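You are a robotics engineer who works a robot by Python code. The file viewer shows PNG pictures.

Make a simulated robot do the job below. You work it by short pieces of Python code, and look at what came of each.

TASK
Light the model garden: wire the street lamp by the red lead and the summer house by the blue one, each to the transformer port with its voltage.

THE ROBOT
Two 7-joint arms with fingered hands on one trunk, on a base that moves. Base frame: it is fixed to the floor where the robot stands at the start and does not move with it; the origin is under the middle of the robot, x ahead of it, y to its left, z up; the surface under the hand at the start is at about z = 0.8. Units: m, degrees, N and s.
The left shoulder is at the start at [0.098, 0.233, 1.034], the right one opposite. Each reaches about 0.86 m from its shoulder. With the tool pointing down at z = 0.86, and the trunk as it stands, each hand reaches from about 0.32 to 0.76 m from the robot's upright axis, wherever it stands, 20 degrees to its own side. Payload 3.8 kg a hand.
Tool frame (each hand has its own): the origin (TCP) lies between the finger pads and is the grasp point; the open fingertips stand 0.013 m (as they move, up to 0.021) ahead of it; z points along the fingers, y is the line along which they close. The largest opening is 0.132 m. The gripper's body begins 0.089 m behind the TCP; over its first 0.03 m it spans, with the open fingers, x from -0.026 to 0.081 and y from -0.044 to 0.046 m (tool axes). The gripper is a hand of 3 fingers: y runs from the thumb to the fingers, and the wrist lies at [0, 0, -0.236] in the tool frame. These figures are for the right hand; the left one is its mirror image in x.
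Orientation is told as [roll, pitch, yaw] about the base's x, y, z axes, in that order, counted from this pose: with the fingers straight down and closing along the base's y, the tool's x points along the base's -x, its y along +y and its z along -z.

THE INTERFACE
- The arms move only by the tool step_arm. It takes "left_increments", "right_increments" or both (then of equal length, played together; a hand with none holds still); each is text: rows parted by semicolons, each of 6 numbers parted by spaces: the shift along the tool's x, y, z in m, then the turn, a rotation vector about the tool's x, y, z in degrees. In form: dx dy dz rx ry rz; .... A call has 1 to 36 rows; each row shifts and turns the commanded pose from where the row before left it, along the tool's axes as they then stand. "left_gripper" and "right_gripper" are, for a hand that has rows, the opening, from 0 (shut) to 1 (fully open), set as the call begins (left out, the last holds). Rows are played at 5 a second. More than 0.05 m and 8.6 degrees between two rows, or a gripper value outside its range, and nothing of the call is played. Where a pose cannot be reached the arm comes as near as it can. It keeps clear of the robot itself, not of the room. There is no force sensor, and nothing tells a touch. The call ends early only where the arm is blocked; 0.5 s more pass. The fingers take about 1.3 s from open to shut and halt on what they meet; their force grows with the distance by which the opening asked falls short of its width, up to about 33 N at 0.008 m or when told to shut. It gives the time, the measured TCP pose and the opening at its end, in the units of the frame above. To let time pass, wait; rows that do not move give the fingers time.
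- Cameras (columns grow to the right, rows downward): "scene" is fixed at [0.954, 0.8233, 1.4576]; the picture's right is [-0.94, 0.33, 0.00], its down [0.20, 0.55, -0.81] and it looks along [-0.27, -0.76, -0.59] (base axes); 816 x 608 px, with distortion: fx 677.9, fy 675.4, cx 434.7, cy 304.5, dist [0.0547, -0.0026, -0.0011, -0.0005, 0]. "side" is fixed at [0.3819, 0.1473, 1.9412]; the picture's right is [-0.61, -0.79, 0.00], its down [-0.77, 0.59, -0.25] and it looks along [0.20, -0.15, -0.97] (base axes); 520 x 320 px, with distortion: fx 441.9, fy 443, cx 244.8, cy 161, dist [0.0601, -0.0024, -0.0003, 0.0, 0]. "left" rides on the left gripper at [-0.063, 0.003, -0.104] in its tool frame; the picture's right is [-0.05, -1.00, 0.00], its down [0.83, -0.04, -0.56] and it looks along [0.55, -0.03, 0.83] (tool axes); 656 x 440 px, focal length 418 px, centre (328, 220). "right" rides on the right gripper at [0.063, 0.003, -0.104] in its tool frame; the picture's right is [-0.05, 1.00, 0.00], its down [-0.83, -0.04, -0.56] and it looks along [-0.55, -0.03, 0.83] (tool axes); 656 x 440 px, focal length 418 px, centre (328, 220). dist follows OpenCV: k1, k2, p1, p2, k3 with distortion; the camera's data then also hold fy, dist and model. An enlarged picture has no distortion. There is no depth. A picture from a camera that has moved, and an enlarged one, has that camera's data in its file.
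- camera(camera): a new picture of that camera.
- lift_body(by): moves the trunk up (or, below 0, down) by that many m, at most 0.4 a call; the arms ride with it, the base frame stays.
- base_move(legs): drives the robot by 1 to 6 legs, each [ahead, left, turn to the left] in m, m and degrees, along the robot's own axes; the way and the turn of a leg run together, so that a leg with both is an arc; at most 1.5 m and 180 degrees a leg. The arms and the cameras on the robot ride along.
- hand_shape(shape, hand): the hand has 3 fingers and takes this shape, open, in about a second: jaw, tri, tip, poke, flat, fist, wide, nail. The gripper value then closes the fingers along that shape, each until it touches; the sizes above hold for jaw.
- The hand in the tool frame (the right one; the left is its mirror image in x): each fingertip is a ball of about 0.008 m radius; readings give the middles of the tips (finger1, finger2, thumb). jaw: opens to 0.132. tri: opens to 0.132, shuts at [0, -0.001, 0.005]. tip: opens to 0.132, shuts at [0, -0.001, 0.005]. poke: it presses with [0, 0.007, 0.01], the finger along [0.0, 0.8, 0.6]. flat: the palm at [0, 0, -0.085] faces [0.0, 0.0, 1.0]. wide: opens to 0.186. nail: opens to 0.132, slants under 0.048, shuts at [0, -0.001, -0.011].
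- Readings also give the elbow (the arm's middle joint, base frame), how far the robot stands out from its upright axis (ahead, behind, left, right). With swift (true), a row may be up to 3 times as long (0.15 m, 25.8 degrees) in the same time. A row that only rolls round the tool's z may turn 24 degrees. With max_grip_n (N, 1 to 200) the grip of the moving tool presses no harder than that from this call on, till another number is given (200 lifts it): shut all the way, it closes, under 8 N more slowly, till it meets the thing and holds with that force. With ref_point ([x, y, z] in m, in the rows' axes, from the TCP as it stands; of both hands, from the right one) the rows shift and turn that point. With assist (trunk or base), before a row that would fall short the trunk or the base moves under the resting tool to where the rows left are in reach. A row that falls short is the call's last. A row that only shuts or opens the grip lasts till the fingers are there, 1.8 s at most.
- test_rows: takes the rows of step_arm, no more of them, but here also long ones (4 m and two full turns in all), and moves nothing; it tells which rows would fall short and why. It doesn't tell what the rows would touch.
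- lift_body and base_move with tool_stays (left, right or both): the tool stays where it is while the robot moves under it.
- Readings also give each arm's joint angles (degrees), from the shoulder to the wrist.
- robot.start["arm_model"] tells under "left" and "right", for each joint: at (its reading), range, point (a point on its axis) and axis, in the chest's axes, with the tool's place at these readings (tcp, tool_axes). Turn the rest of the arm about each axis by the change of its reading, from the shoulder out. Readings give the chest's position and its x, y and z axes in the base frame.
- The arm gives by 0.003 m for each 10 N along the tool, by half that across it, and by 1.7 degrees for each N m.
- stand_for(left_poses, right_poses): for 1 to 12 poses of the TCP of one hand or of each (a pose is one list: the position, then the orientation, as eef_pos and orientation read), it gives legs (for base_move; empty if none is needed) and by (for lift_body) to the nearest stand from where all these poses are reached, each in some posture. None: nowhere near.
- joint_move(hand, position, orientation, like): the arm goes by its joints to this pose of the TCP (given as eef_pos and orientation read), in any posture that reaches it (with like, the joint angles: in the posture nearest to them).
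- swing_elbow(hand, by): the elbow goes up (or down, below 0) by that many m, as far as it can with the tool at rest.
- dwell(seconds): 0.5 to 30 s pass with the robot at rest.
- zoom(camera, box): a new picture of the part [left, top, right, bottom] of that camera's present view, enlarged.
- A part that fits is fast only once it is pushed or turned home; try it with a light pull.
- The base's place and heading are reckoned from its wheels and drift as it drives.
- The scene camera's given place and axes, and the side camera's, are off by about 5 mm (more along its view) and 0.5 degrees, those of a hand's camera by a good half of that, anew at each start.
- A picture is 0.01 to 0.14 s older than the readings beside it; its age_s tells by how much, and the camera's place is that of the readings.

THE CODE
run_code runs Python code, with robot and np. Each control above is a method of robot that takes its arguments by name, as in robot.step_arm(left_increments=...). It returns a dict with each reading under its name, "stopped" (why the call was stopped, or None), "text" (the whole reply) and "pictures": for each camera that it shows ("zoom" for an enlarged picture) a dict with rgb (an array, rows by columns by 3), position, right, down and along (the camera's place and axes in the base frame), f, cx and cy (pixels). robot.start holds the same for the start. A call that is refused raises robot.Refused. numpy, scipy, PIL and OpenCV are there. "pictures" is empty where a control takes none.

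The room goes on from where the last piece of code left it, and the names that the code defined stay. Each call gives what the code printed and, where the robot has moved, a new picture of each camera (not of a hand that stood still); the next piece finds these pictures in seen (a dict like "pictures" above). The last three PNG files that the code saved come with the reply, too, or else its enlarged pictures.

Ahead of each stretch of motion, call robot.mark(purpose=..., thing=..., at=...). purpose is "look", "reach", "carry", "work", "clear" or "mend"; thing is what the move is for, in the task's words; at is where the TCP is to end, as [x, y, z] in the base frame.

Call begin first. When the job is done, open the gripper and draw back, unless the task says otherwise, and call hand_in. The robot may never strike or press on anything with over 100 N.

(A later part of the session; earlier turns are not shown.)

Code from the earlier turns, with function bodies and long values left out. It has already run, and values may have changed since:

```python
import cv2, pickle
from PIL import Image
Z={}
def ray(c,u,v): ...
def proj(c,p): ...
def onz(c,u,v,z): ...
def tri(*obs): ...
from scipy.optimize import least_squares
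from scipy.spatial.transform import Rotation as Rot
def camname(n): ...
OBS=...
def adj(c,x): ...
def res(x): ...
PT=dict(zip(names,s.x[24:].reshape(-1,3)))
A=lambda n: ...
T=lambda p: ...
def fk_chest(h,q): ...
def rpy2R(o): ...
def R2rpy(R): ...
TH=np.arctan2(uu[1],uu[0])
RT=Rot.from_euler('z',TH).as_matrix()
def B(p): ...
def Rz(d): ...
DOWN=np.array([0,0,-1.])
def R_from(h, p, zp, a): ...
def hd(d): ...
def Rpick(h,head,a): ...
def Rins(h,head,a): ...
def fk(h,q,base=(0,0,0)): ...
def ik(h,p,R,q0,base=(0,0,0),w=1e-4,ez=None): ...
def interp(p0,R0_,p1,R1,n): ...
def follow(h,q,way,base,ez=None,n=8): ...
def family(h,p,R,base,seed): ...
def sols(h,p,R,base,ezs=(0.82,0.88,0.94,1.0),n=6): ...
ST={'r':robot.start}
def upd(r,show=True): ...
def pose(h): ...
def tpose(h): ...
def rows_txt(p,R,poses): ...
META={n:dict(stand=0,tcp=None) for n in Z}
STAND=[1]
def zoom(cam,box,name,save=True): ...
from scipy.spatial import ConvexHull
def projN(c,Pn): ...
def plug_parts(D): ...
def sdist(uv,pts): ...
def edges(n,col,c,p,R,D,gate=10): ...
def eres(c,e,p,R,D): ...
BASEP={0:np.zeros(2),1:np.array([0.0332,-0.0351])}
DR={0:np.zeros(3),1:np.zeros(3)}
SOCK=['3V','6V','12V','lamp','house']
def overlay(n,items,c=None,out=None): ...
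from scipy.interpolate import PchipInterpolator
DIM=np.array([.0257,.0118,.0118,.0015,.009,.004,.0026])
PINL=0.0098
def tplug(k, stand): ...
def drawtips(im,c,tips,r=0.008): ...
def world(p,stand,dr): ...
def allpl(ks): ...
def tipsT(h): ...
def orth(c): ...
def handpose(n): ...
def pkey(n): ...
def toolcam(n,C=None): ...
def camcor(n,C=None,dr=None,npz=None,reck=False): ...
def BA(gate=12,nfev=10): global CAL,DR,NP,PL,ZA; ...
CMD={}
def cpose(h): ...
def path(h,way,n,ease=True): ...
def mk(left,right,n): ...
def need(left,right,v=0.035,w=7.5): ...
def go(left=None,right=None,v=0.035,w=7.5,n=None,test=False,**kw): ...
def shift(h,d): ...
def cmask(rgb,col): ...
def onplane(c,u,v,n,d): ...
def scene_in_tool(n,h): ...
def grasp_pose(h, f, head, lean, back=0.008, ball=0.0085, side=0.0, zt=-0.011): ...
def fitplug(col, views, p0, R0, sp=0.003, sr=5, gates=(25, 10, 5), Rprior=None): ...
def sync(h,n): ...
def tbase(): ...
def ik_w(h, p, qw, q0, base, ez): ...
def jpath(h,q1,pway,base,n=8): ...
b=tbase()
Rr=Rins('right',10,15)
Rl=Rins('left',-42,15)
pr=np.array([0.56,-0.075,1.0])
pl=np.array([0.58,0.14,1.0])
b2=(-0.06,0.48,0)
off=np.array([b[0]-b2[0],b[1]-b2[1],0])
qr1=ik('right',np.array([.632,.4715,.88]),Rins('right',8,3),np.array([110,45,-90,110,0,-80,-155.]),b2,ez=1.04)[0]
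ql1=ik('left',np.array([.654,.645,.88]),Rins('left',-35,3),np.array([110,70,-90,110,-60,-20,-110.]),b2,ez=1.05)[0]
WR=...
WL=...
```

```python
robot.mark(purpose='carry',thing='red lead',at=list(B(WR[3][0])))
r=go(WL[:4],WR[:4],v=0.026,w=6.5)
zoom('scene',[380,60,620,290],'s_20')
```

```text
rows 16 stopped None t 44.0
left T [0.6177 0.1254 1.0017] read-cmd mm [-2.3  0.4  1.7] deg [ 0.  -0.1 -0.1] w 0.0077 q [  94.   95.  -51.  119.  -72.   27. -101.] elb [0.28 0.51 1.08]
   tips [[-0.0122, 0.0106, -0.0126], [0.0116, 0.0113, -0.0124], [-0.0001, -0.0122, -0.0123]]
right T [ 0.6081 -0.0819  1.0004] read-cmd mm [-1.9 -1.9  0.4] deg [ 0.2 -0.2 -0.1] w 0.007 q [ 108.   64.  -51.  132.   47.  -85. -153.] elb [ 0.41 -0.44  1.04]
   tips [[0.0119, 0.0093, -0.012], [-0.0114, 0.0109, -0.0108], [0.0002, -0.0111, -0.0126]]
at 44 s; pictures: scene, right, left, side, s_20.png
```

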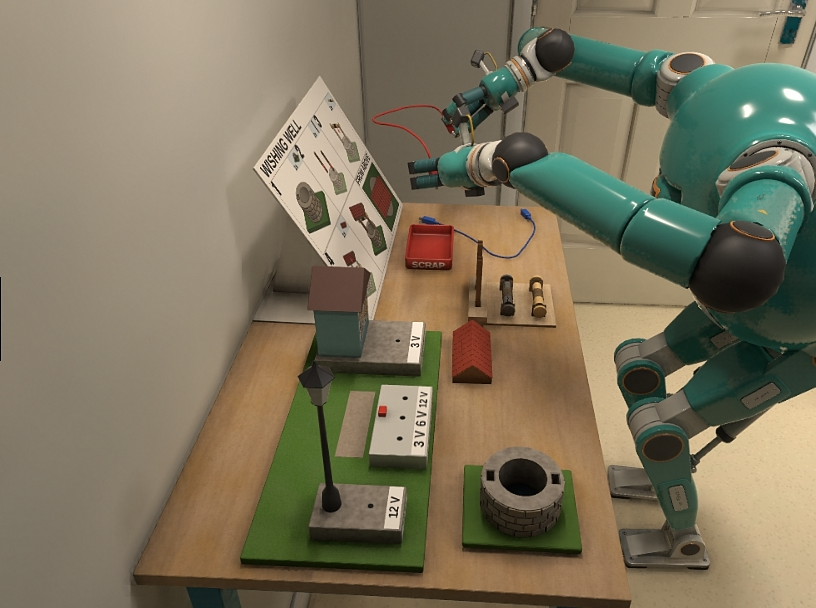

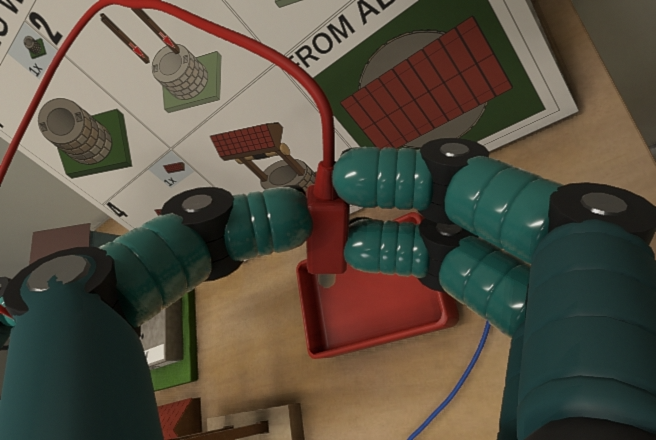

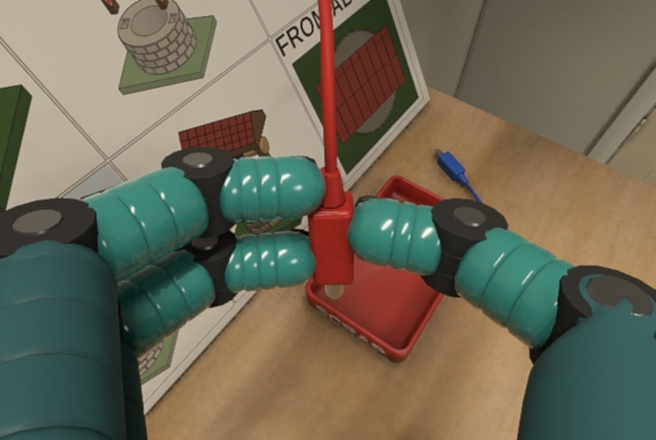

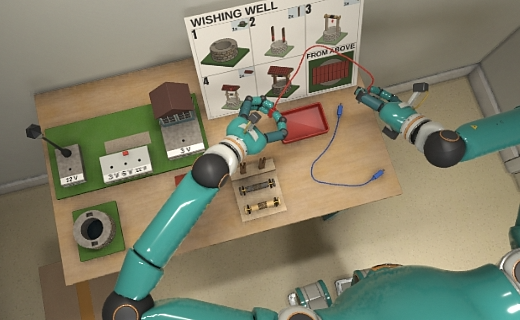

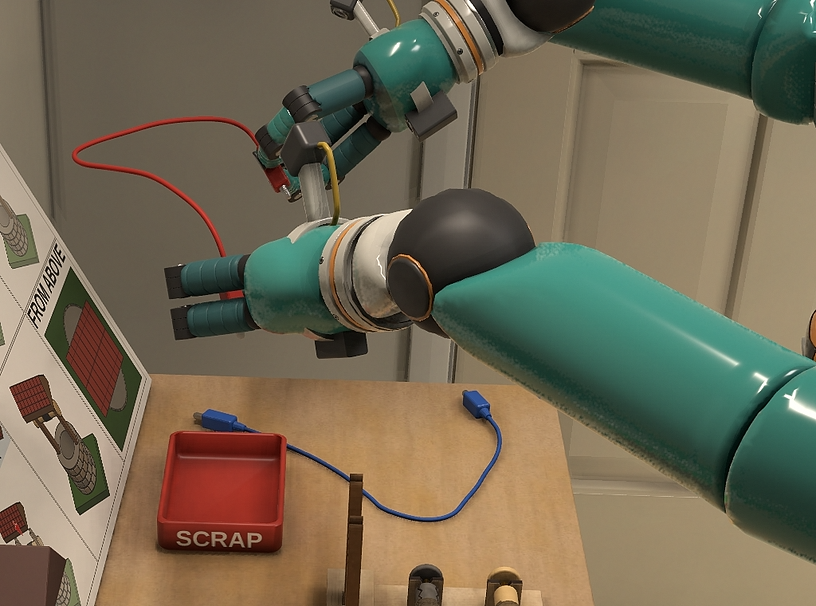

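```python
def bmove(legs,**kw):
    b0=ST['r']['robot x, y, heading']; r=robot.base_move(legs=legs,**kw); ST['r']=r; b1=r['robot x, y, heading']
    k=max(DR)+1; BASEP[k]=np.array(b1[:2]); DR[k]=DR[k-1].copy(); STAND[0]=k
    for h in CMD:
        p,R=CMD[h]; Rd=Rz(b1[2]-b0[2]); CMD[h]=(np.r_[b1[:2],0]+Rd@(p-np.r_[b0[:2],0]),Rd@R)
        p,R=pose(h); print(h,RT.T@p,'read-cmd',(RT.T@(p-CMD[h][0])*1000).round(1),np.degrees(RT.T@Rot.from_matrix(R@CMD[h][1].T).as_rotvec()).round(1),r[h+'_width'])
    print('stopped',r['stopped'],'base',np.round(tbase(),3),'t',r['time_s']); return r
zoom('scene',[420,50,540,150],'s_20b',save=False)
sc=scene_in_tool('s_20','right')
print('box corners',[onplane(sc,u,v,np.array([0,1.,0]),-0.01) for u,v in[(422,140),(456,119),(445,96),(412,117)]])
robot.mark(purpose='carry',thing='red lead',at=list(B([0.506,0.42,1.0])))
r=bmove([[-0.104,0.50,0.2]])
zoom('scene',[300,200,620,520],'s_21')
```

```text
box corners [array([-0.05  , -0.01  , -0.1064]), array([-0.0511, -0.01  , -0.133 ]), array([-0.0333, -0.01  , -0.1356]), array([-0.0326, -0.01  , -0.1094])]
right [0.5211 0.344  0.9999] read-cmd [ 0.9 -1.2 -0.1] [ 0.1  0.  -0.1] 0.007
left [0.5293 0.5506 1.0014] read-cmd [-0.1  0.3  1.4] [0.1 0.  0. ] 0.0077
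stopped stopped in leg 1: the robot was blocked (the scanner: something stands in the base's way); the commanded pose is now the measured one base [-0.046  0.404 -0.009] t 52.4
at 52 s; pictures: scene, right, left, side, s_21.png
```

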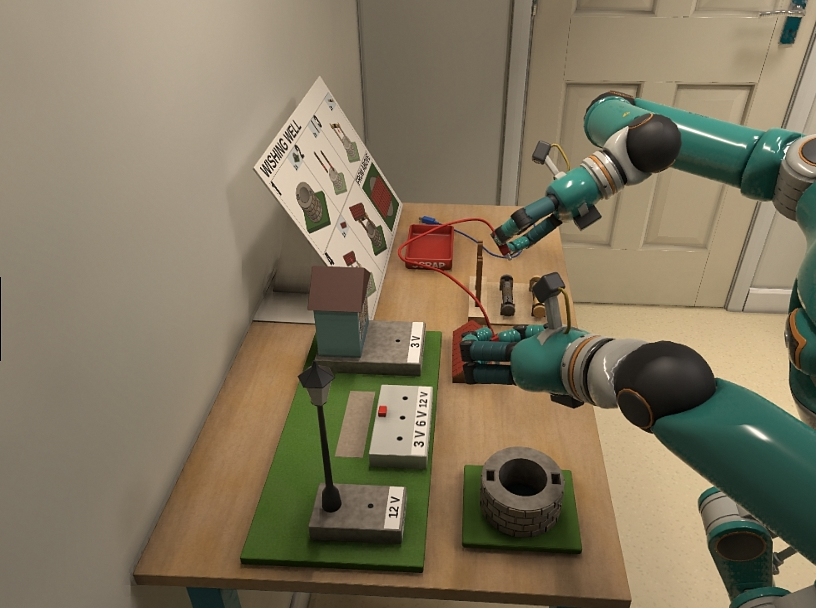

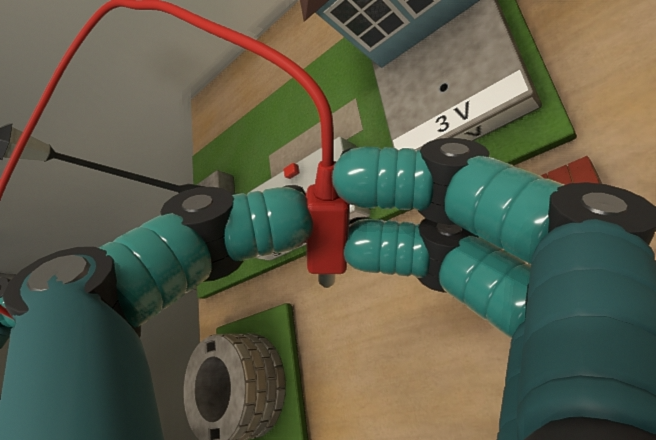

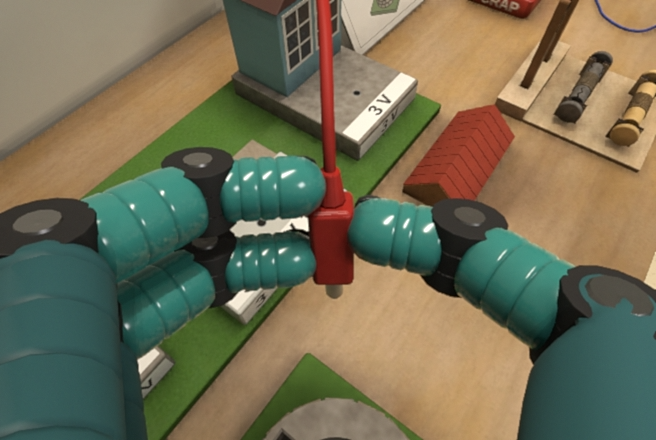

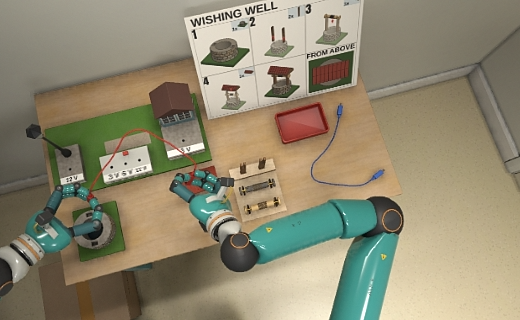

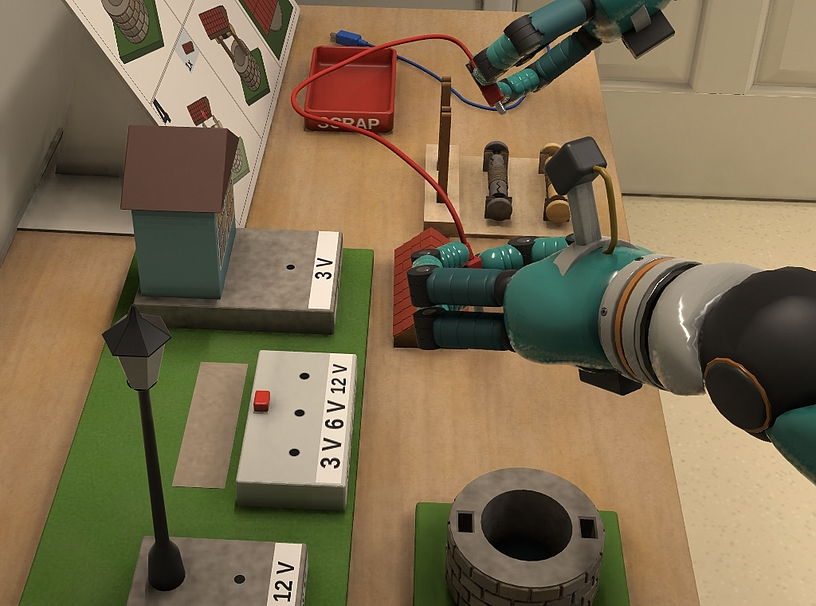

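```python
b=tbase()
for head in(5,12):
    q,e,er,pts=ik('right',np.array([.632,.4715,.857]),Rins('right',head,3),np.array([110,45,-90,110,0,-80,-155.]),b,ez=1.04); print('Rins',head,q.round(0),round(e*1000+er,1),pts[3].round(2))
q,e,er,pts=ik('left',np.array([.654,.645,.857]),Rins('left',-35,3),np.array([110,70,-90,110,-60,-20,-110.]),b,ez=1.05); print('Lins',q.round(0),round(e*1000+er,1),pts[3].round(2))
zoom('right',[190,110,470,320],'r_22',save=False); zoom('left',[190,110,470,320],'l_22',save=False)
zoom('right',[400,50,500,120],'r_22h'); zoom('left',[310,60,410,130],'l_22h')
zoom('scene',[470,215,550,275],'s_22r'); 
zoom('scene',[460,310,540,370],'s_22l',save=False); zoom('side',[50,165,120,215],'d_22l',save=False); zoom('side',[160,160,230,210],'d_22r',save=False)
```

```text
Rins 5 [ 124.   25. -111.   92.    4.  -86. -145.] 0.0 [0.37 0.21 1.04]
Rins 12 [ 123.   30. -110.   96.   -3.  -79. -145.] 0.0 [0.38 0.18 1.04]
Lins [ 108.   82. -108.   96.  -85.  -35.  -91.] 0.0 [0.25 0.89 1.05]
at 52 s; pictures: r_22h.png, l_22h.png, s_22r.png
```

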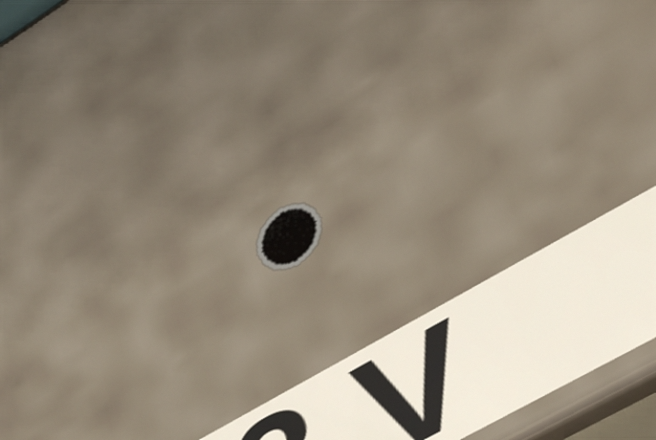

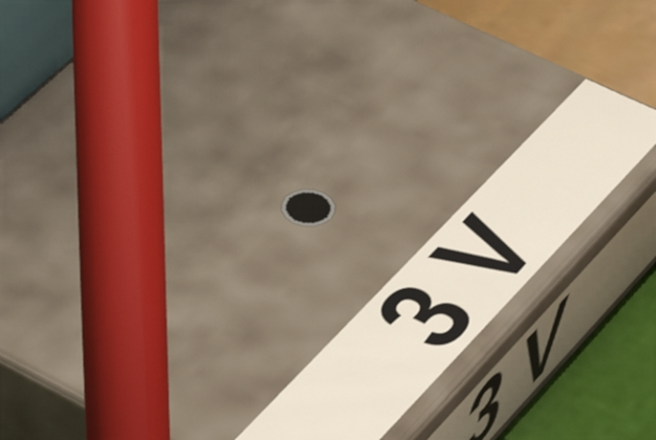

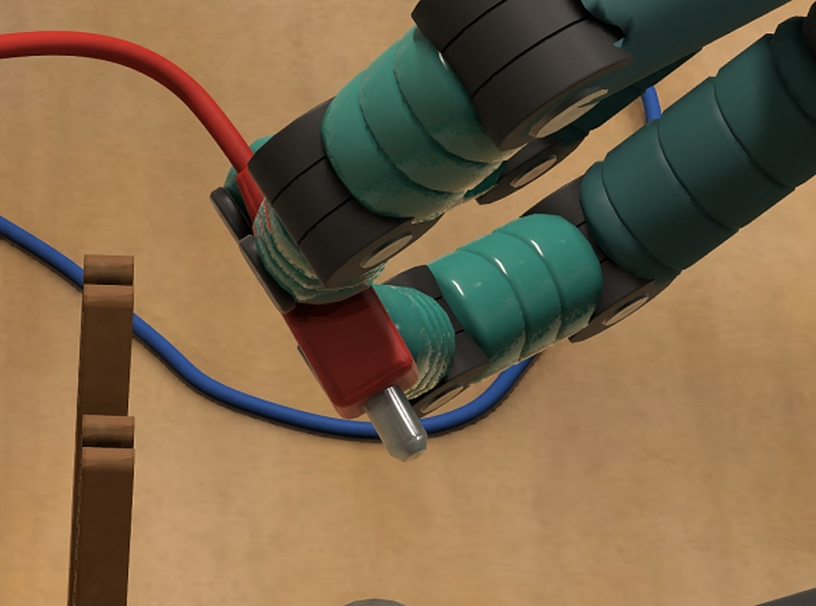

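```python
def hole(n,u,v,rad=45):
    g=cv2.GaussianBlur(Z[n]['rgb'].astype(np.float32).mean(2),(0,0),1); u,v=int(u),int(v)
    y0,x0=max(v-rad,0),max(u-rad,0); w=g[y0:v+rad,x0:u+rad]; m=(w<(w.min()+np.median(w))/2).astype(np.uint8)
    k,lab,st,ce=cv2.connectedComponentsWithStats(m); i=1+np.argmin([np.hypot(c[0]+x0-u,c[1]+y0-v)+(1e3 if s[4]<40 else 0) for c,s in zip(ce[1:],st[1:])])
    return ce[i]+[x0+.5,y0+.5]
ZS=np.mean([PT[k][2] for k in SOCK]); print('ZS',ZS)
obs=[]
for n,u,v in[('r_22h',289,236),('l_22h',308,207)]:
    uv=hole(n,u,v); c=camcor(n,reck=True); obs.append((c,*uv)); print(n,uv,RT.T@onz(c,*uv,ZS)); OBS['house'].append((n,*uv))
print('tri',RT.T@tri(*obs)[0],tri(*obs)[1],'world',RT.T@PT['house'])
def teal(rgb):
    f=cv2.GaussianBlur(rgb.astype(np.float32),(0,0),1); r,g,b=f[...,0],f[...,1],f[...,2]
    return (g-r>6)&(g>b-2)
_edges=edges
def edges(n,col,c,p,R,D,gate=10):
    e=_edges(n,col,c,p,R,D,gate)
    if not len(e): return e
    t=cv2.dilate(teal(Z[n]['rgb']).astype(np.uint8),np.ones((15,15),np.uint8))
    return e[t[e[:,1].astype(int),e[:,0].astype(int)]==0]
def fithand(h,col,hn,p0,R0,others=(),pins=(),gates=(20,8,4)):
    # plug pose in the tool frame; others: fixed-camera pictures (their offset is free); pins: (name,u,v) middle of the pin's round end
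    x=np.zeros(9); ocs={n:scene_in_tool(n,h) for n in others}
    def camx(n,x):
        if n in ocs: c=dict(ocs[n]); c['position']=c['position']+x[6:]; return c
        return toolcam(n)
    def pr(x): return p0+x[:3],R0@Rot.from_rotvec(x[3:6]).as_matrix()
    def res(x,E):
        p,R=pr(x); r=[]
        for n,e in E:
            v=eres(camx(n,x),e,p,R,DIM)/0.0001; r+=list(np.sign(v)*np.sqrt(2*(np.sqrt(1+v*v)-1))*np.sqrt(min(20/len(e),.5)))
        for n,u,v in pins:
            c=camx(n,x); t=p+R[:,0]*(PINL-.003); r+=list((proj(c,t)-[u,v])/c['f']*np.linalg.norm(t-c['position'])/0.00015)
        return np.r_[r,x[:3]/[.002,.002,.001],x[3:6]/np.radians([5,3,5]),x[6:]/0.01]
    x=least_squares(res,x,args=([],)).x
    for g in gates:
        E=[(n,edges(n,col,camx(n,x),*pr(x),DIM,g)) for n in list(hn)+list(others)]; E=[(n,e) for n,e in E if len(e)>8]
        s=least_squares(res,x,args=(E,),x_scale=[1e-3]*3+[.02]*3+[1e-3]*3); x=s.x
    sd=np.sqrt(np.diag(np.linalg.inv(s.jac.T@s.jac))); p,R=pr(x)
    print(h,'cost',round(s.cost,1),'face',p,'pin dir',R[:,0],'tip',p+PINL*R[:,0],'sd mm',(sd[:3]*1e3).round(2),'deg',np.degrees(sd[3:6]).round(1),'cam off',x[6:])
    for n,e in E:
        im=overlay(n,[(p,R)],camx(n,x))
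        for u,v in e: cv2.circle(im,(int(u),int(v)),1,(255,255,0))
        Image.fromarray(im).save('ov_'+n+'.png')
    return p,R
def nomplug(h,lean=3):
    R=Rpick(h,0,lean); return np.array([(-1 if h=='right' else 1)*0.0207,-0.001,-0.0075]),R.T
for h,n in(('right','r_22'),('left','l_22')): sync(h,n)
Image.fromarray(np.hstack([Z['r_22']['rgb'],Z['l_22']['rgb']])).save('a.png')
Image.fromarray(np.hstack([Z['d_22r']['rgb'],Z['d_22l']['rgb']])).save('b.png')
Image.fromarray(Z['s_22l']['rgb']).save('c.png')
```

```text
ZS 0.8366235127353919
r_22h [289.119  236.6863] [0.6521 0.3504 0.8366]
l_22h [308.2028 207.7274] [0.6519 0.3496 0.8366]
tri [0.6515 0.3502 0.8373] [0.0001, 0.0001] world [0.6526 0.3503 0.8367]
at 52 s; pictures: a.png, b.png, c.png
```

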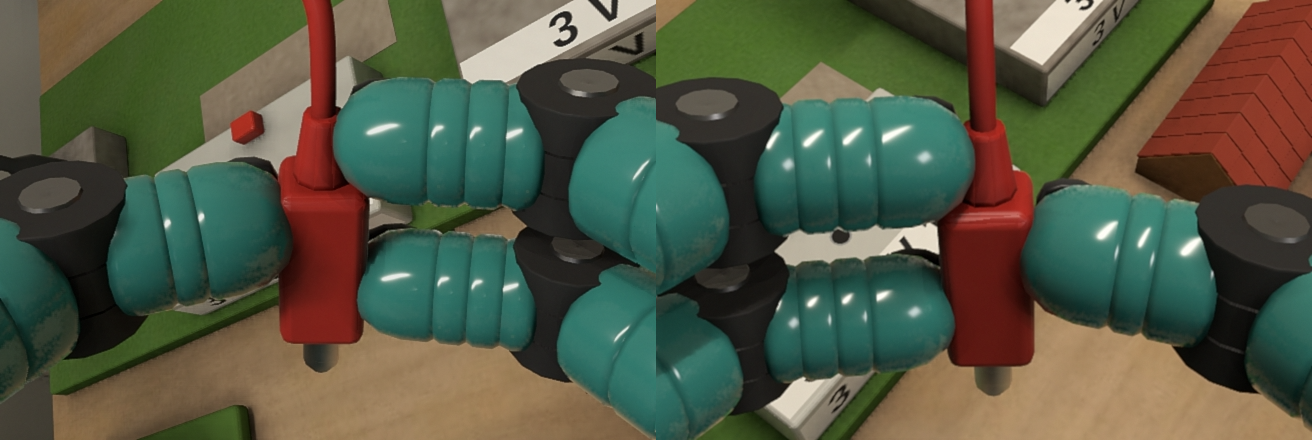

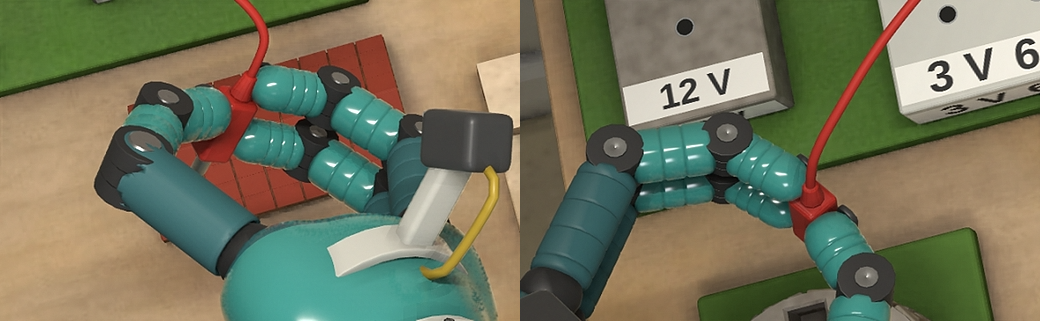

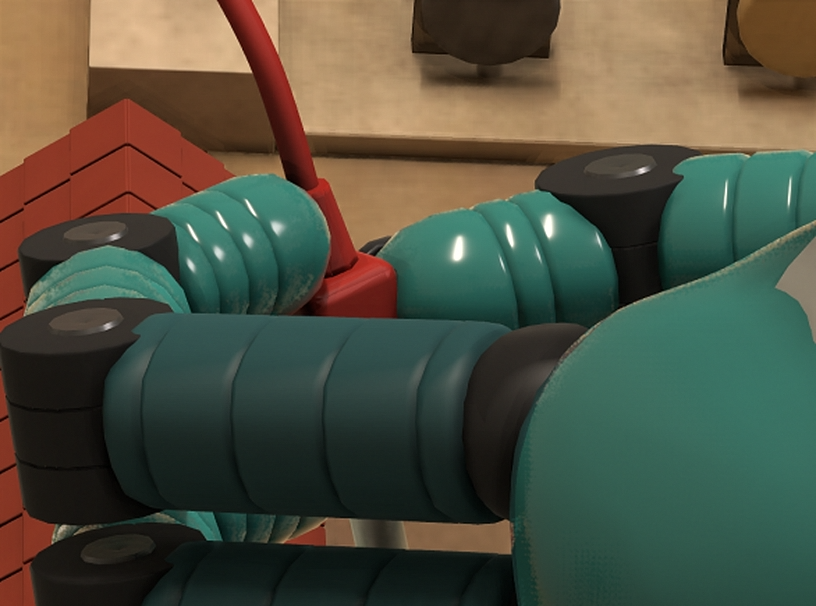

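```python
def scene_in_tool(n,h):
    c=dict(camcor(n)); p,R=META[n]['poses'][h]; st=META[n]['stand']; p=world(p,st,DR); R=Rz(np.degrees(DR[st][2]))@R
    c['position']=R.T@(c['position']-p)
    for a in('right','down','along'): c[a]=R.T@c[a]
    return c
def fithand(h,col,hn,p0,R0,others=(),pins=(),gates=(20,8,4),so=0.0015):
    others=list(others); x=np.zeros(6+3*len(others)); ocs={n:scene_in_tool(n,h) for n in others}
    def camx(n,x):
        if n in ocs: i=6+3*others.index(n); c=dict(ocs[n]); c['position']=c['position']+x[i:i+3]; return c
        return toolcam(n)
    def pr(x): return p0+x[:3],R0@Rot.from_rotvec(x[3:6]).as_matrix()
    def res(x,E):
        p,R=pr(x); r=[]
        for n,e in E:
            v=eres(camx(n,x),e,p,R,DIM)/0.00012; r+=list(np.sign(v)*np.sqrt(2*(np.sqrt(1+v*v)-1))*np.sqrt(min(20/len(e),.5)))
        for n,u,v in pins:
            c=camx(n,x); t=p+R[:,0]*(PINL-.003); r+=list((proj(c,t)-[u,v])/c['f']*np.linalg.norm(t-c['position'])/0.00015)
        return np.r_[r,x[:3]/[.002,.002,.001],x[3:6]/np.radians([5,3,5]),x[6:]/so]
    x=least_squares(res,x,args=([],)).x
    for g in gates:
        E=[(n,edges(n,col,camx(n,x),*pr(x),DIM,g)) for n in list(hn)+others]; E=[(n,e) for n,e in E if len(e)>8]
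        s=least_squares(res,x,args=(E,),x_scale=[1e-3]*3+[.02]*3+[1e-3]*(len(x)-6)); x=s.x
    sd=np.sqrt(np.diag(np.linalg.inv(s.jac.T@s.jac))); p,R=pr(x)
    print(h,'cost',round(s.cost,1),'face',p,'pin dir',R[:,0],'tip',p+PINL*R[:,0],'rot',np.degrees(x[3:6]).round(1),'sd mm',(sd[:3]*1e3).round(2),'deg',np.degrees(sd[3:6]).round(1),'cam off',x[6:])
    ims=[]
    for n,e in E:
        c=camx(n,x); im=overlay(n,[(p,R)],c,out='/tmp/x.png')
        for u,v in e: cv2.circle(im,(int(u),int(v)),1,(255,255,0))
        u,v=proj(c,p-0.012*R[:,0]).astype(int); im=np.pad(im,((200,200),(200,200),(0,0))); ims.append(im[v:v+400,u+30:u+370])
    Image.fromarray(np.hstack(ims)).save('ov_%s.png'%h)
    return p,R
IH={}
IH['right']=fithand('right','R',['r_22'],*nomplug('right'),others=['s_22r','s_10'],pins=[('r_22',321,355),('s_22r',406,439),('s_10',395,396)])
IH['left']=fithand('left','R',['l_22'],*nomplug('left'),others=['s_18','d_22l'],pins=[('l_22',337.5,376.5),('s_18',409,428)])
```

```text
right cost 31.4 face [-0.0211 -0.002  -0.007 ] pin dir [-0.9965 -0.0605  0.0574] tip [-0.0309 -0.0026 -0.0064] rot [ 1.1  0.3 -3.5] sd mm [0.28 0.07 0.33] deg [0.6 0.3 0.2] cam off [ 0.0004 -0.      0.0009 -0.0008  0.0007  0.001 ]
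left cost 50.9 face [ 0.0204 -0.002  -0.0068] pin dir [ 0.9962 -0.0812 -0.0307] tip [ 0.0302 -0.0028 -0.0071] rot [-0.5 -4.8  4.6] sd mm [0.49 0.09 0.52] deg [0.8 0.5 0.3] cam off [ 0.0003 -0.0018  0.0011 -0.0019 -0.0009  0.0066]
at 52 s; pictures: ov_right.png, x.png, ov_left.png
```

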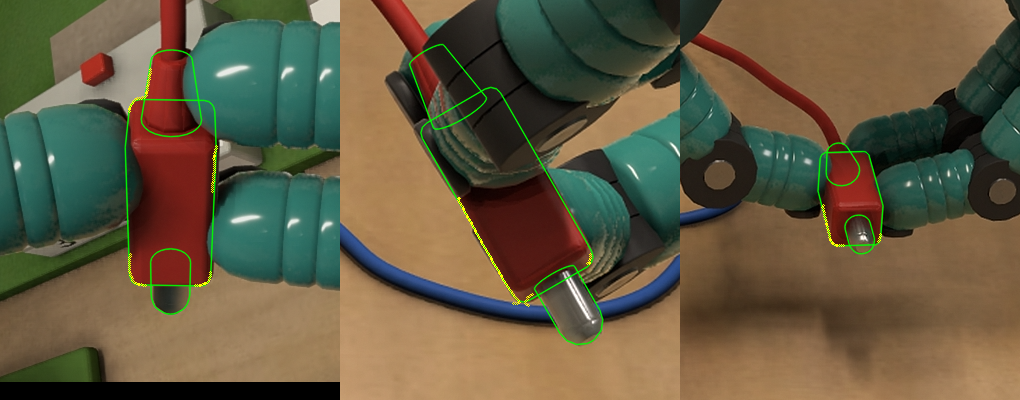

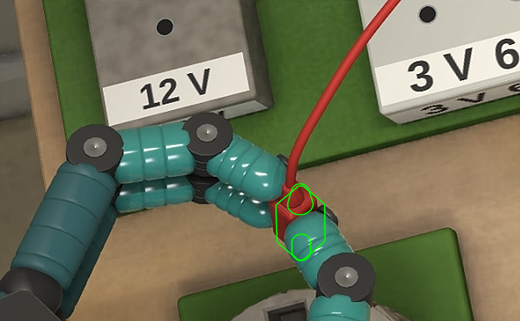

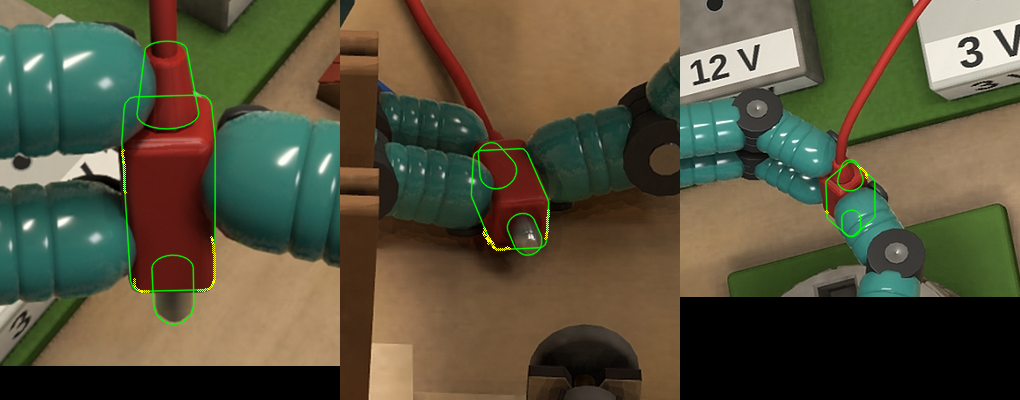

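```python
# where the relief's end really is on the model, from a plug lying flat
p,R=META['l_17']['tcp']; 
for n,(qq,QQ),uv in(('r_22',IH['right'],(322,118)),):
    c=toolcam(n); print([ (l,proj(c,qq-l*QQ[:,0]).round(1)) for l in(.0337,.0342,.0347)],uv)
c=camcor('l_16'); qq,QQ=allpl(['R2n'])[0]; print([(l,proj(c,qq-l*QQ[:,0]).round(1)) for l in(.0337,.0342,.0347)],(343,112))
Image.fromarray(np.hstack([cv2.resize(Z[n]['rgb'][90:410,250:410],None,fx=2.4,fy=2.4,interpolation=cv2.INTER_CUBIC) for n in('l_17','l_22','r_8','r_22')])).save('a.png')
```

```text
[(0.0337, array([321.7, 124.9])), (0.0342, array([321.7, 121.5])), (0.0347, array([321.8, 118.1]))] (322, 118)
[(0.0337, array([341.6, 115.3])), (0.0342, array([341.8, 112.6])), (0.0347, array([342. , 109.9]))] (343, 112)
at 52 s; pictures: a.png
```

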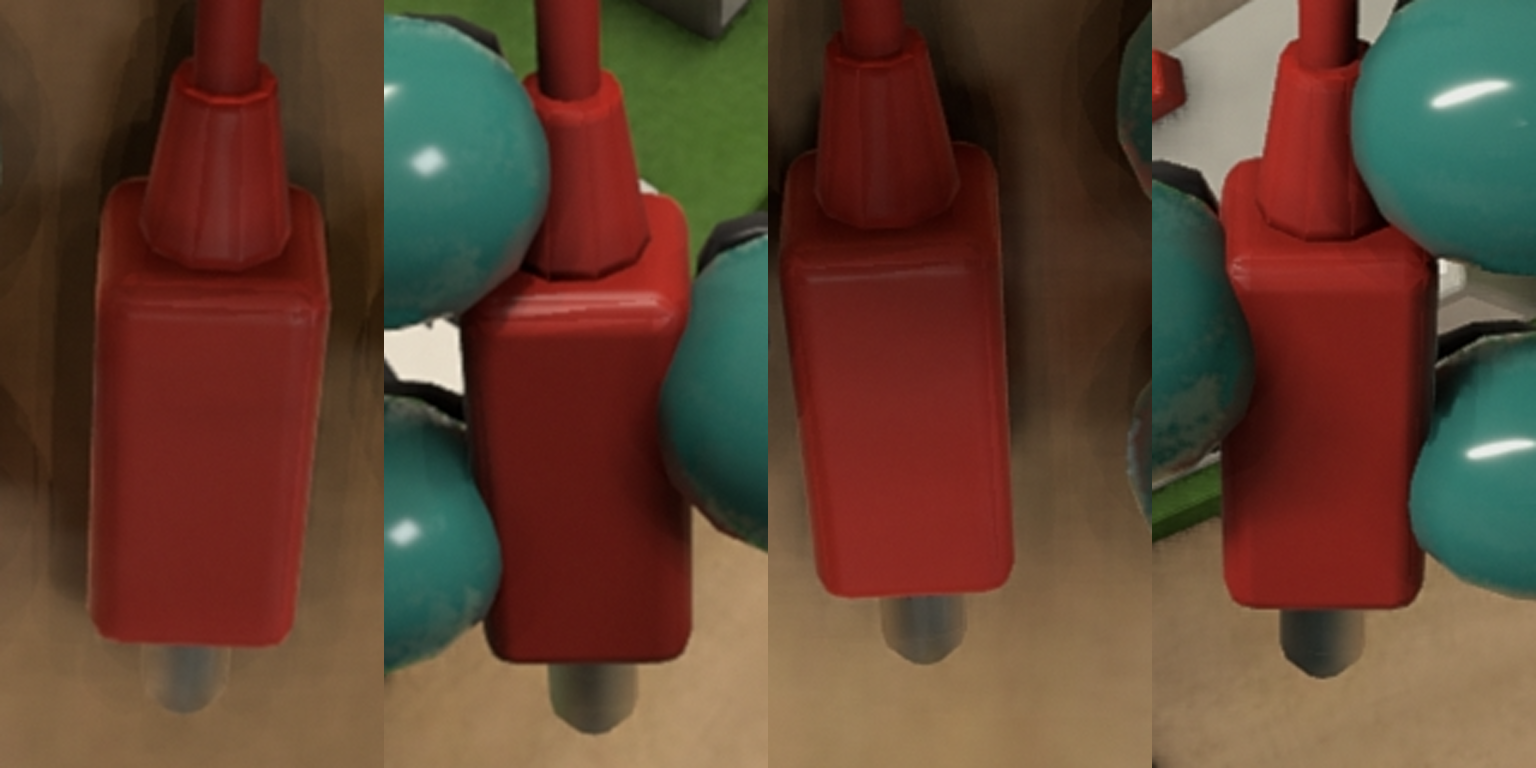

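```python
def edges(n,col,c,p,R,D,gate=10):
    e=_edges(n,col,c,p,R,D,gate)
    if not len(e): return e
    t=cv2.dilate(teal(Z[n]['rgb']).astype(np.uint8),np.ones((9,9),np.uint8))
    return e[t[e[:,1].astype(int),e[:,0].astype(int)]==0]
def fithand(h,col,hn,p0,R0,others=(),pins=(),rels=(),gates=(20,8,4),so=0.0015,sp=(.002,.002,.001),sr=(5,3,5)):
    others=list(others); x=np.zeros(6+3*len(others)); ocs={n:scene_in_tool(n,h) for n in others}
    def camx(n,x):
        if n in ocs: i=6+3*others.index(n); c=dict(ocs[n]); c['position']=c['position']+x[i:i+3]; return c
        return toolcam(n)
    def pr(x): return p0+x[:3],R0@Rot.from_rotvec(x[3:6]).as_matrix()
    def res(x,E):
        p,R=pr(x); r=[]
        for n,e in E:
            v=eres(camx(n,x),e,p,R,DIM)/0.00012; r+=list(np.sign(v)*np.sqrt(2*(np.sqrt(1+v*v)-1))*np.sqrt(min(20/len(e),.5)))
        for l,L_ in((PINL-.003,pins),(-.0343,rels)):
            for n,u,v in L_:
                c=camx(n,x); t=p+R[:,0]*l; r+=list((proj(c,t)-[u,v])/c['f']*np.linalg.norm(t-c['position'])/0.00012)
        return np.r_[r,x[:3]/np.array(sp),x[3:6]/np.radians(sr),x[6:]/so]
    x=least_squares(res,x,args=([],)).x
    for g in gates:
        E=[(n,edges(n,col,camx(n,x),*pr(x),DIM,g)) for n in list(hn)+others]; E=[(n,e) for n,e in E if len(e)>8]
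        s=least_squares(res,x,args=(E,),x_scale=[1e-3]*3+[.02]*3+[1e-3]*(len(x)-6)); x=s.x
    sd=np.sqrt(np.diag(np.linalg.inv(s.jac.T@s.jac))); p,R=pr(x)
    print(h,'cost',round(s.cost,1),'face',p,'pin dir',R[:,0],'tip',p+PINL*R[:,0],'rot',np.degrees(x[3:6]).round(1),'sd mm',(sd[:3]*1e3).round(2),'deg',np.degrees(sd[3:6]).round(1),'cam off',x[6:])
    ims=[]
    for n in list(hn)+others:
        c=camx(n,x); im=Z[n]['rgb'].copy()
        for y in plug_parts(DIM)[:3]:
            uv=projN(c,p+y@R.T); cv2.polylines(im,[np.round((uv[ConvexHull(uv).vertices]-.5)*16).astype(np.int32)],True,(0,255,0),1,cv2.LINE_AA,4)
        for u,v in dict(E).get(n,[]): cv2.circle(im,(int(u),int(v)),1,(255,255,0))
        u,v=proj(c,p-0.012*R[:,0]).astype(int); im=np.pad(im,((200,200),(200,200),(0,0))); ims.append(im[v:v+400,u+30:u+370])
    Image.fromarray(np.hstack(ims)).save('ov_%s.png'%h)
    return p,R
IH['left']=fithand('left','R',['l_22','l_19'],*nomplug('left',2),pins=[('l_22',337.5,377.5)],rels=[('l_22',329.5,127.5)],sr=(5,1,5))
IH['right']=fithand('right','R',['r_22','r_10'],*nomplug('right'),others=['s_22r'],pins=[('r_22',321,354),('s_22r',406,439)],rels=[('r_22',322,113)],sr=(5,1,5))
def ins_pose(h,S,head,gap,extra=0):
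    # TCP pose with the held pin upright, its tip 'gap' over the point S; extra: further lean of the hand
    p,Q=IH[h]; d=Q[:,0]; z=np.array([0,0,1.])-d*d[2]; z/=np.linalg.norm(z)
    W=np.column_stack([DOWN,hd(head),np.cross(DOWN,hd(head))]); R=W@np.column_stack([d,z,np.cross(d,z)]).T
    R=Rot.from_rotvec(np.radians(extra)*np.cross(hd(head),DOWN)).as_matrix()@R
    return np.array(S)+[0,0,gap]-R@(p+PINL*d),R
dS=np.array([-0.0007,-0.0002,0])
SK={k:RT.T@PT[k]+dS for k in SOCK}
eR=ins_pose('right',SK['12V'],7,0.022); eL=ins_pose('left',SK['lamp'],-35,0.022)
b=tbase()
qr1=ik('right',*eR,np.array([110,45,-90,110,0,-80,-155.]),b,ez=1.04)[0]; ql1=ik('left',*eL,np.array([110,70,-90,110,-60,-20,-110.]),b,ez=1.05)[0]
WR=jpath('right',qr1,[np.array([0.585,0.425,0.975]),eR[0]],b,4); WL=jpath('left',ql1,[np.array([0.605,0.625,0.975]),eL[0]],b,4)
WR[-1]=eR; WL[-1]=eL; print(eR[0],eL[0])
r=go(WL,WR,test=True,v=0.022,w=5)
```

```text
left cost 35.6 face [ 0.0207 -0.0021 -0.0065] pin dir [ 0.9961 -0.0864 -0.0189] tip [ 0.0305 -0.003  -0.0067] rot [ 0.2 -3.1  5. ] sd mm [0.25 0.07 0.26] deg [0.7 0.5 0.2] cam off []
right cost 67.5 face [-0.0205 -0.0017 -0.0078] pin dir [-0.9974 -0.0599  0.0395] tip [-0.0302 -0.0023 -0.0074] rot [ 0.8 -0.8 -3.4] sd mm [0.22 0.06 0.27] deg [0.6 0.3 0.1] cam off [ 0.001  -0.0005  0.0001]
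right [ 112.   55.  -60.  124.   35.  -84. -153.] z [ 0.87  0.25 -0.43] pin [-0.5   0.53 -0.69] wrist [0.35 0.33 1.09] elb [0.35 0.04 1.04]
right [ 116.   47.  -70.  116.   24.  -84. -154.] z [ 0.92  0.2  -0.34] pin [-0.4   0.44 -0.8 ] wrist [0.37 0.38 1.06] elb [0.36 0.08 1.04]
right [ 119.   39.  -83.  107.   12.  -84. -154.] z [ 0.96  0.14 -0.23] pin [-0.26  0.28 -0.93] wrist [0.39 0.42 0.99] elb [0.37 0.12 1.04]
right [ 123.   29. -104.   95.    1.  -83. -155.] z [ 0.99  0.12 -0.04] pin [-0.03 -0.06 -1.  ] wrist [0.4  0.44 0.9 ] elb [0.38 0.18 1.04]
left [  85.   98.  -51.  116.  -75.   12. -100.] z [ 0.69 -0.67 -0.26] pin [-0.15  0.21 -0.96] wrist [0.41 0.76 1.05] elb [0.17 0.94 1.07]
left [ 88.  96. -63. 112. -78.  -4. -98.] z [ 0.77 -0.62 -0.13] pin [-0.09  0.1  -0.99] wrist [0.42 0.77 1.01] elb [0.18 0.93 1.06]
left [ 97.  91. -82. 106. -82. -19. -97.] z [ 0.81 -0.58 -0.03] pin [-0.01  0.03 -1.  ] wrist [0.44 0.78 0.95] elb [0.2  0.92 1.05]
left [ 106.   83. -103.   97.  -85.  -35.  -96.] z [ 0.82 -0.57  0.02] pin [ 0.07  0.06 -1.  ] wrist [0.46 0.78 0.88] elb [0.24 0.9  1.05]
[0.6384 0.4721 0.8887] [0.6572 0.6427 0.8893]
16 every row is in reach
left fingertips at the last pose, as now bent (base frame): [[0.857, 0.351, 0.902], [0.859, 0.352, 0.879], [0.839, 0.34, 0.889]]
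right fingertips at the last pose, as now bent (base frame): [[0.758, 0.18, 0.901], [0.758, 0.178, 0.878], [0.763, 0.201, 0.888]]
at 52 s; pictures: scene, side, ov_left.png, ov_right.png
```

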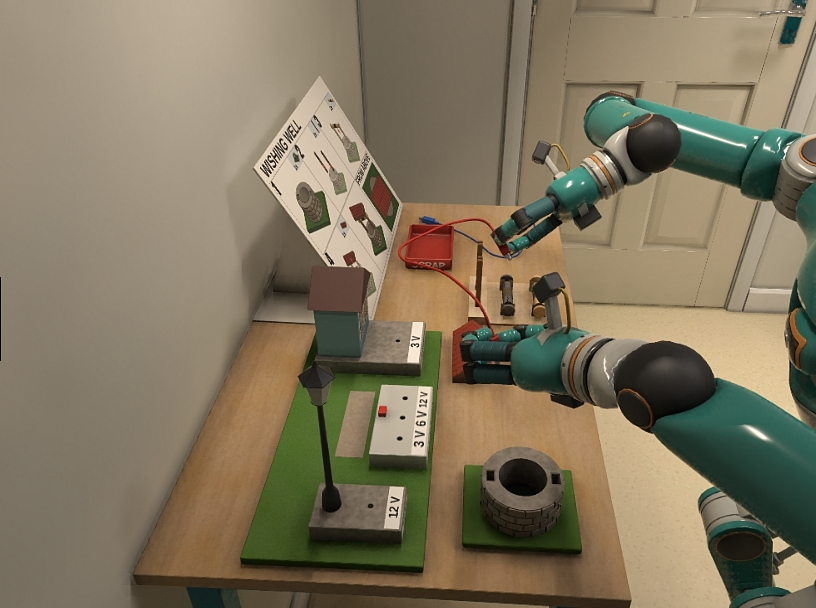

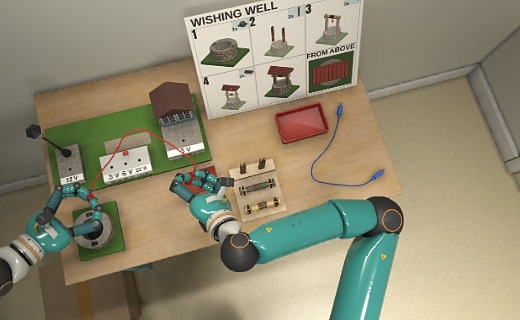

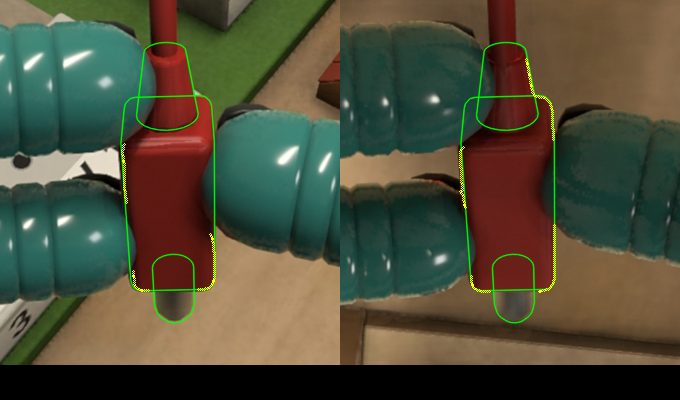

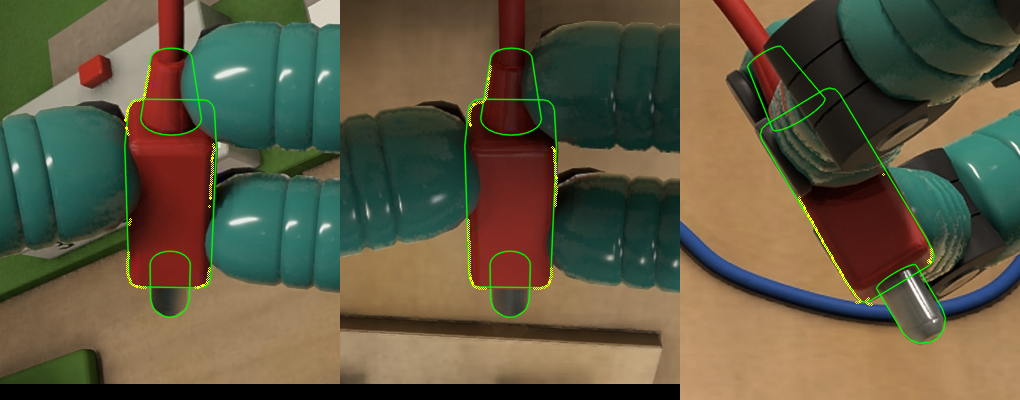

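```python
for h,n,pin,rel in(('left','l_17',(327.5,369.5),(344.6,123.3)),('right','r_8',(315.4,348.6),(293.3,108))):
    fithand(h,'R',[n],*nomplug(h,3),pins=[(n,*pin)],rels=[(n,*rel)],sr=(5,3,5))
for h,n,pin,rel in(('left','l_22',(337.5,378),(329.6,126.7)),('right','r_22',(321,354),(322,113))):
    fithand(h,'R',[n],*nomplug(h,3),pins=[(n,*pin)],rels=[(n,*rel)],sr=(5,3,5))
```

```text
left cost 7.4 face [ 0.0184 -0.0011 -0.0077] pin dir [ 0.9993 -0.0038  0.0368] tip [ 0.0282 -0.0011 -0.0074] rot [ 0.4 -0.9  0.2] sd mm [0.28 0.07 0.33] deg [0.7 0.5 0.2] cam off []
right cost 8.6 face [-0.0198 -0.0031 -0.0073] pin dir [-0.9998  0.0054  0.0198] tip [-0.0296 -0.003  -0.0071] rot [ 0.7 -1.9  0.3] sd mm [0.35 0.05 0.42] deg [0.6 0.6 0.2] cam off []
left cost 14.0 face [ 0.0209 -0.0022 -0.0064] pin dir [ 0.9957 -0.0821 -0.0423] tip [ 0.0306 -0.003  -0.0068] rot [ 1.  -5.4  4.8] sd mm [0.36 0.09 0.37] deg [1.  0.6 0.2] cam off []
right cost 15.4 face [-0.0214 -0.0019 -0.0068] pin dir [-0.9981 -0.0611 -0.004 ] tip [-0.0312 -0.0025 -0.0069] rot [ 1.9 -3.3 -3.5] sd mm [0.33 0.08 0.38] deg [0.9 0.6 0.2] cam off []
at 52 s; pictures: ov_left.png, ov_right.png
```

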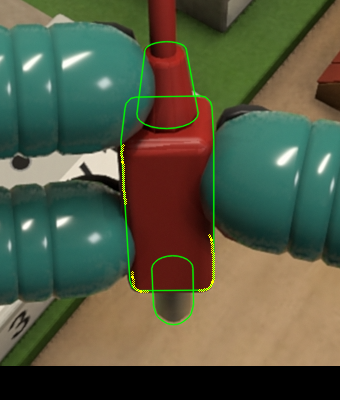

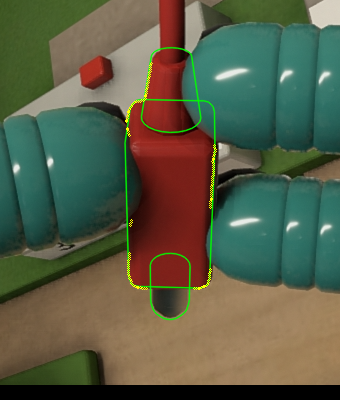

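```python
def setIH(h,tip,d):
    d=np.array(d,float); d/=np.linalg.norm(d); Q=IH[h][1]; y=Q[:,1]-d*(d@Q[:,1]); y/=np.linalg.norm(y)
    IH[h]=(np.array(tip)-PINL*d,np.column_stack([d,y,np.cross(d,y)]))
setIH('left',[.0302,-.0029,-.0070],[.996,-.083,.03]); setIH('right',[-.0305,-.0024,-.0070],[-.997,-.06,.045])
eR=ins_pose('right',SK['12V'],7,0.015); eL=ins_pose('left',SK['lamp'],-35,0.015)
WR[-1]=eR; WL[-1]=eL
robot.mark(purpose='carry',thing='red lead',at=list(B(eR[0])))
r=go(WL,WR,v=0.022,w=5)
zoom('right',[240,200,420,340],'r_23'); zoom('left',[240,200,420,340],'l_23'); zoom('scene',[300,330,520,560],'s_23')
```

```text
rows 16 stopped None t 56.2
left T [0.6578 0.6416 0.8794] read-cmd mm [-0.8 -0.1 -2.2] deg [-0.1 -0.2 -0. ] w 0.0077 q [ 84.  82. -73.  97. -90. -21. -98.] elb [0.23 0.91 1.01]
   tips [[-0.0122, 0.0106, -0.0126], [0.0116, 0.0113, -0.0124], [-0.0001, -0.0122, -0.0123]]
right T [0.6361 0.4728 0.8806] read-cmd mm [-2.   0.8 -1.3] deg [-0.1 -0.1  0.1] w 0.007 q [ 119.   30. -101.   95.   -2.  -84. -158.] elb [0.38 0.17 1.02]
   tips [[0.0119, 0.0093, -0.012], [-0.0114, 0.0109, -0.0108], [0.0002, -0.0111, -0.0126]]
at 56 s; pictures: scene, right, left, side, r_23.png, l_23.png, s_23.png
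```

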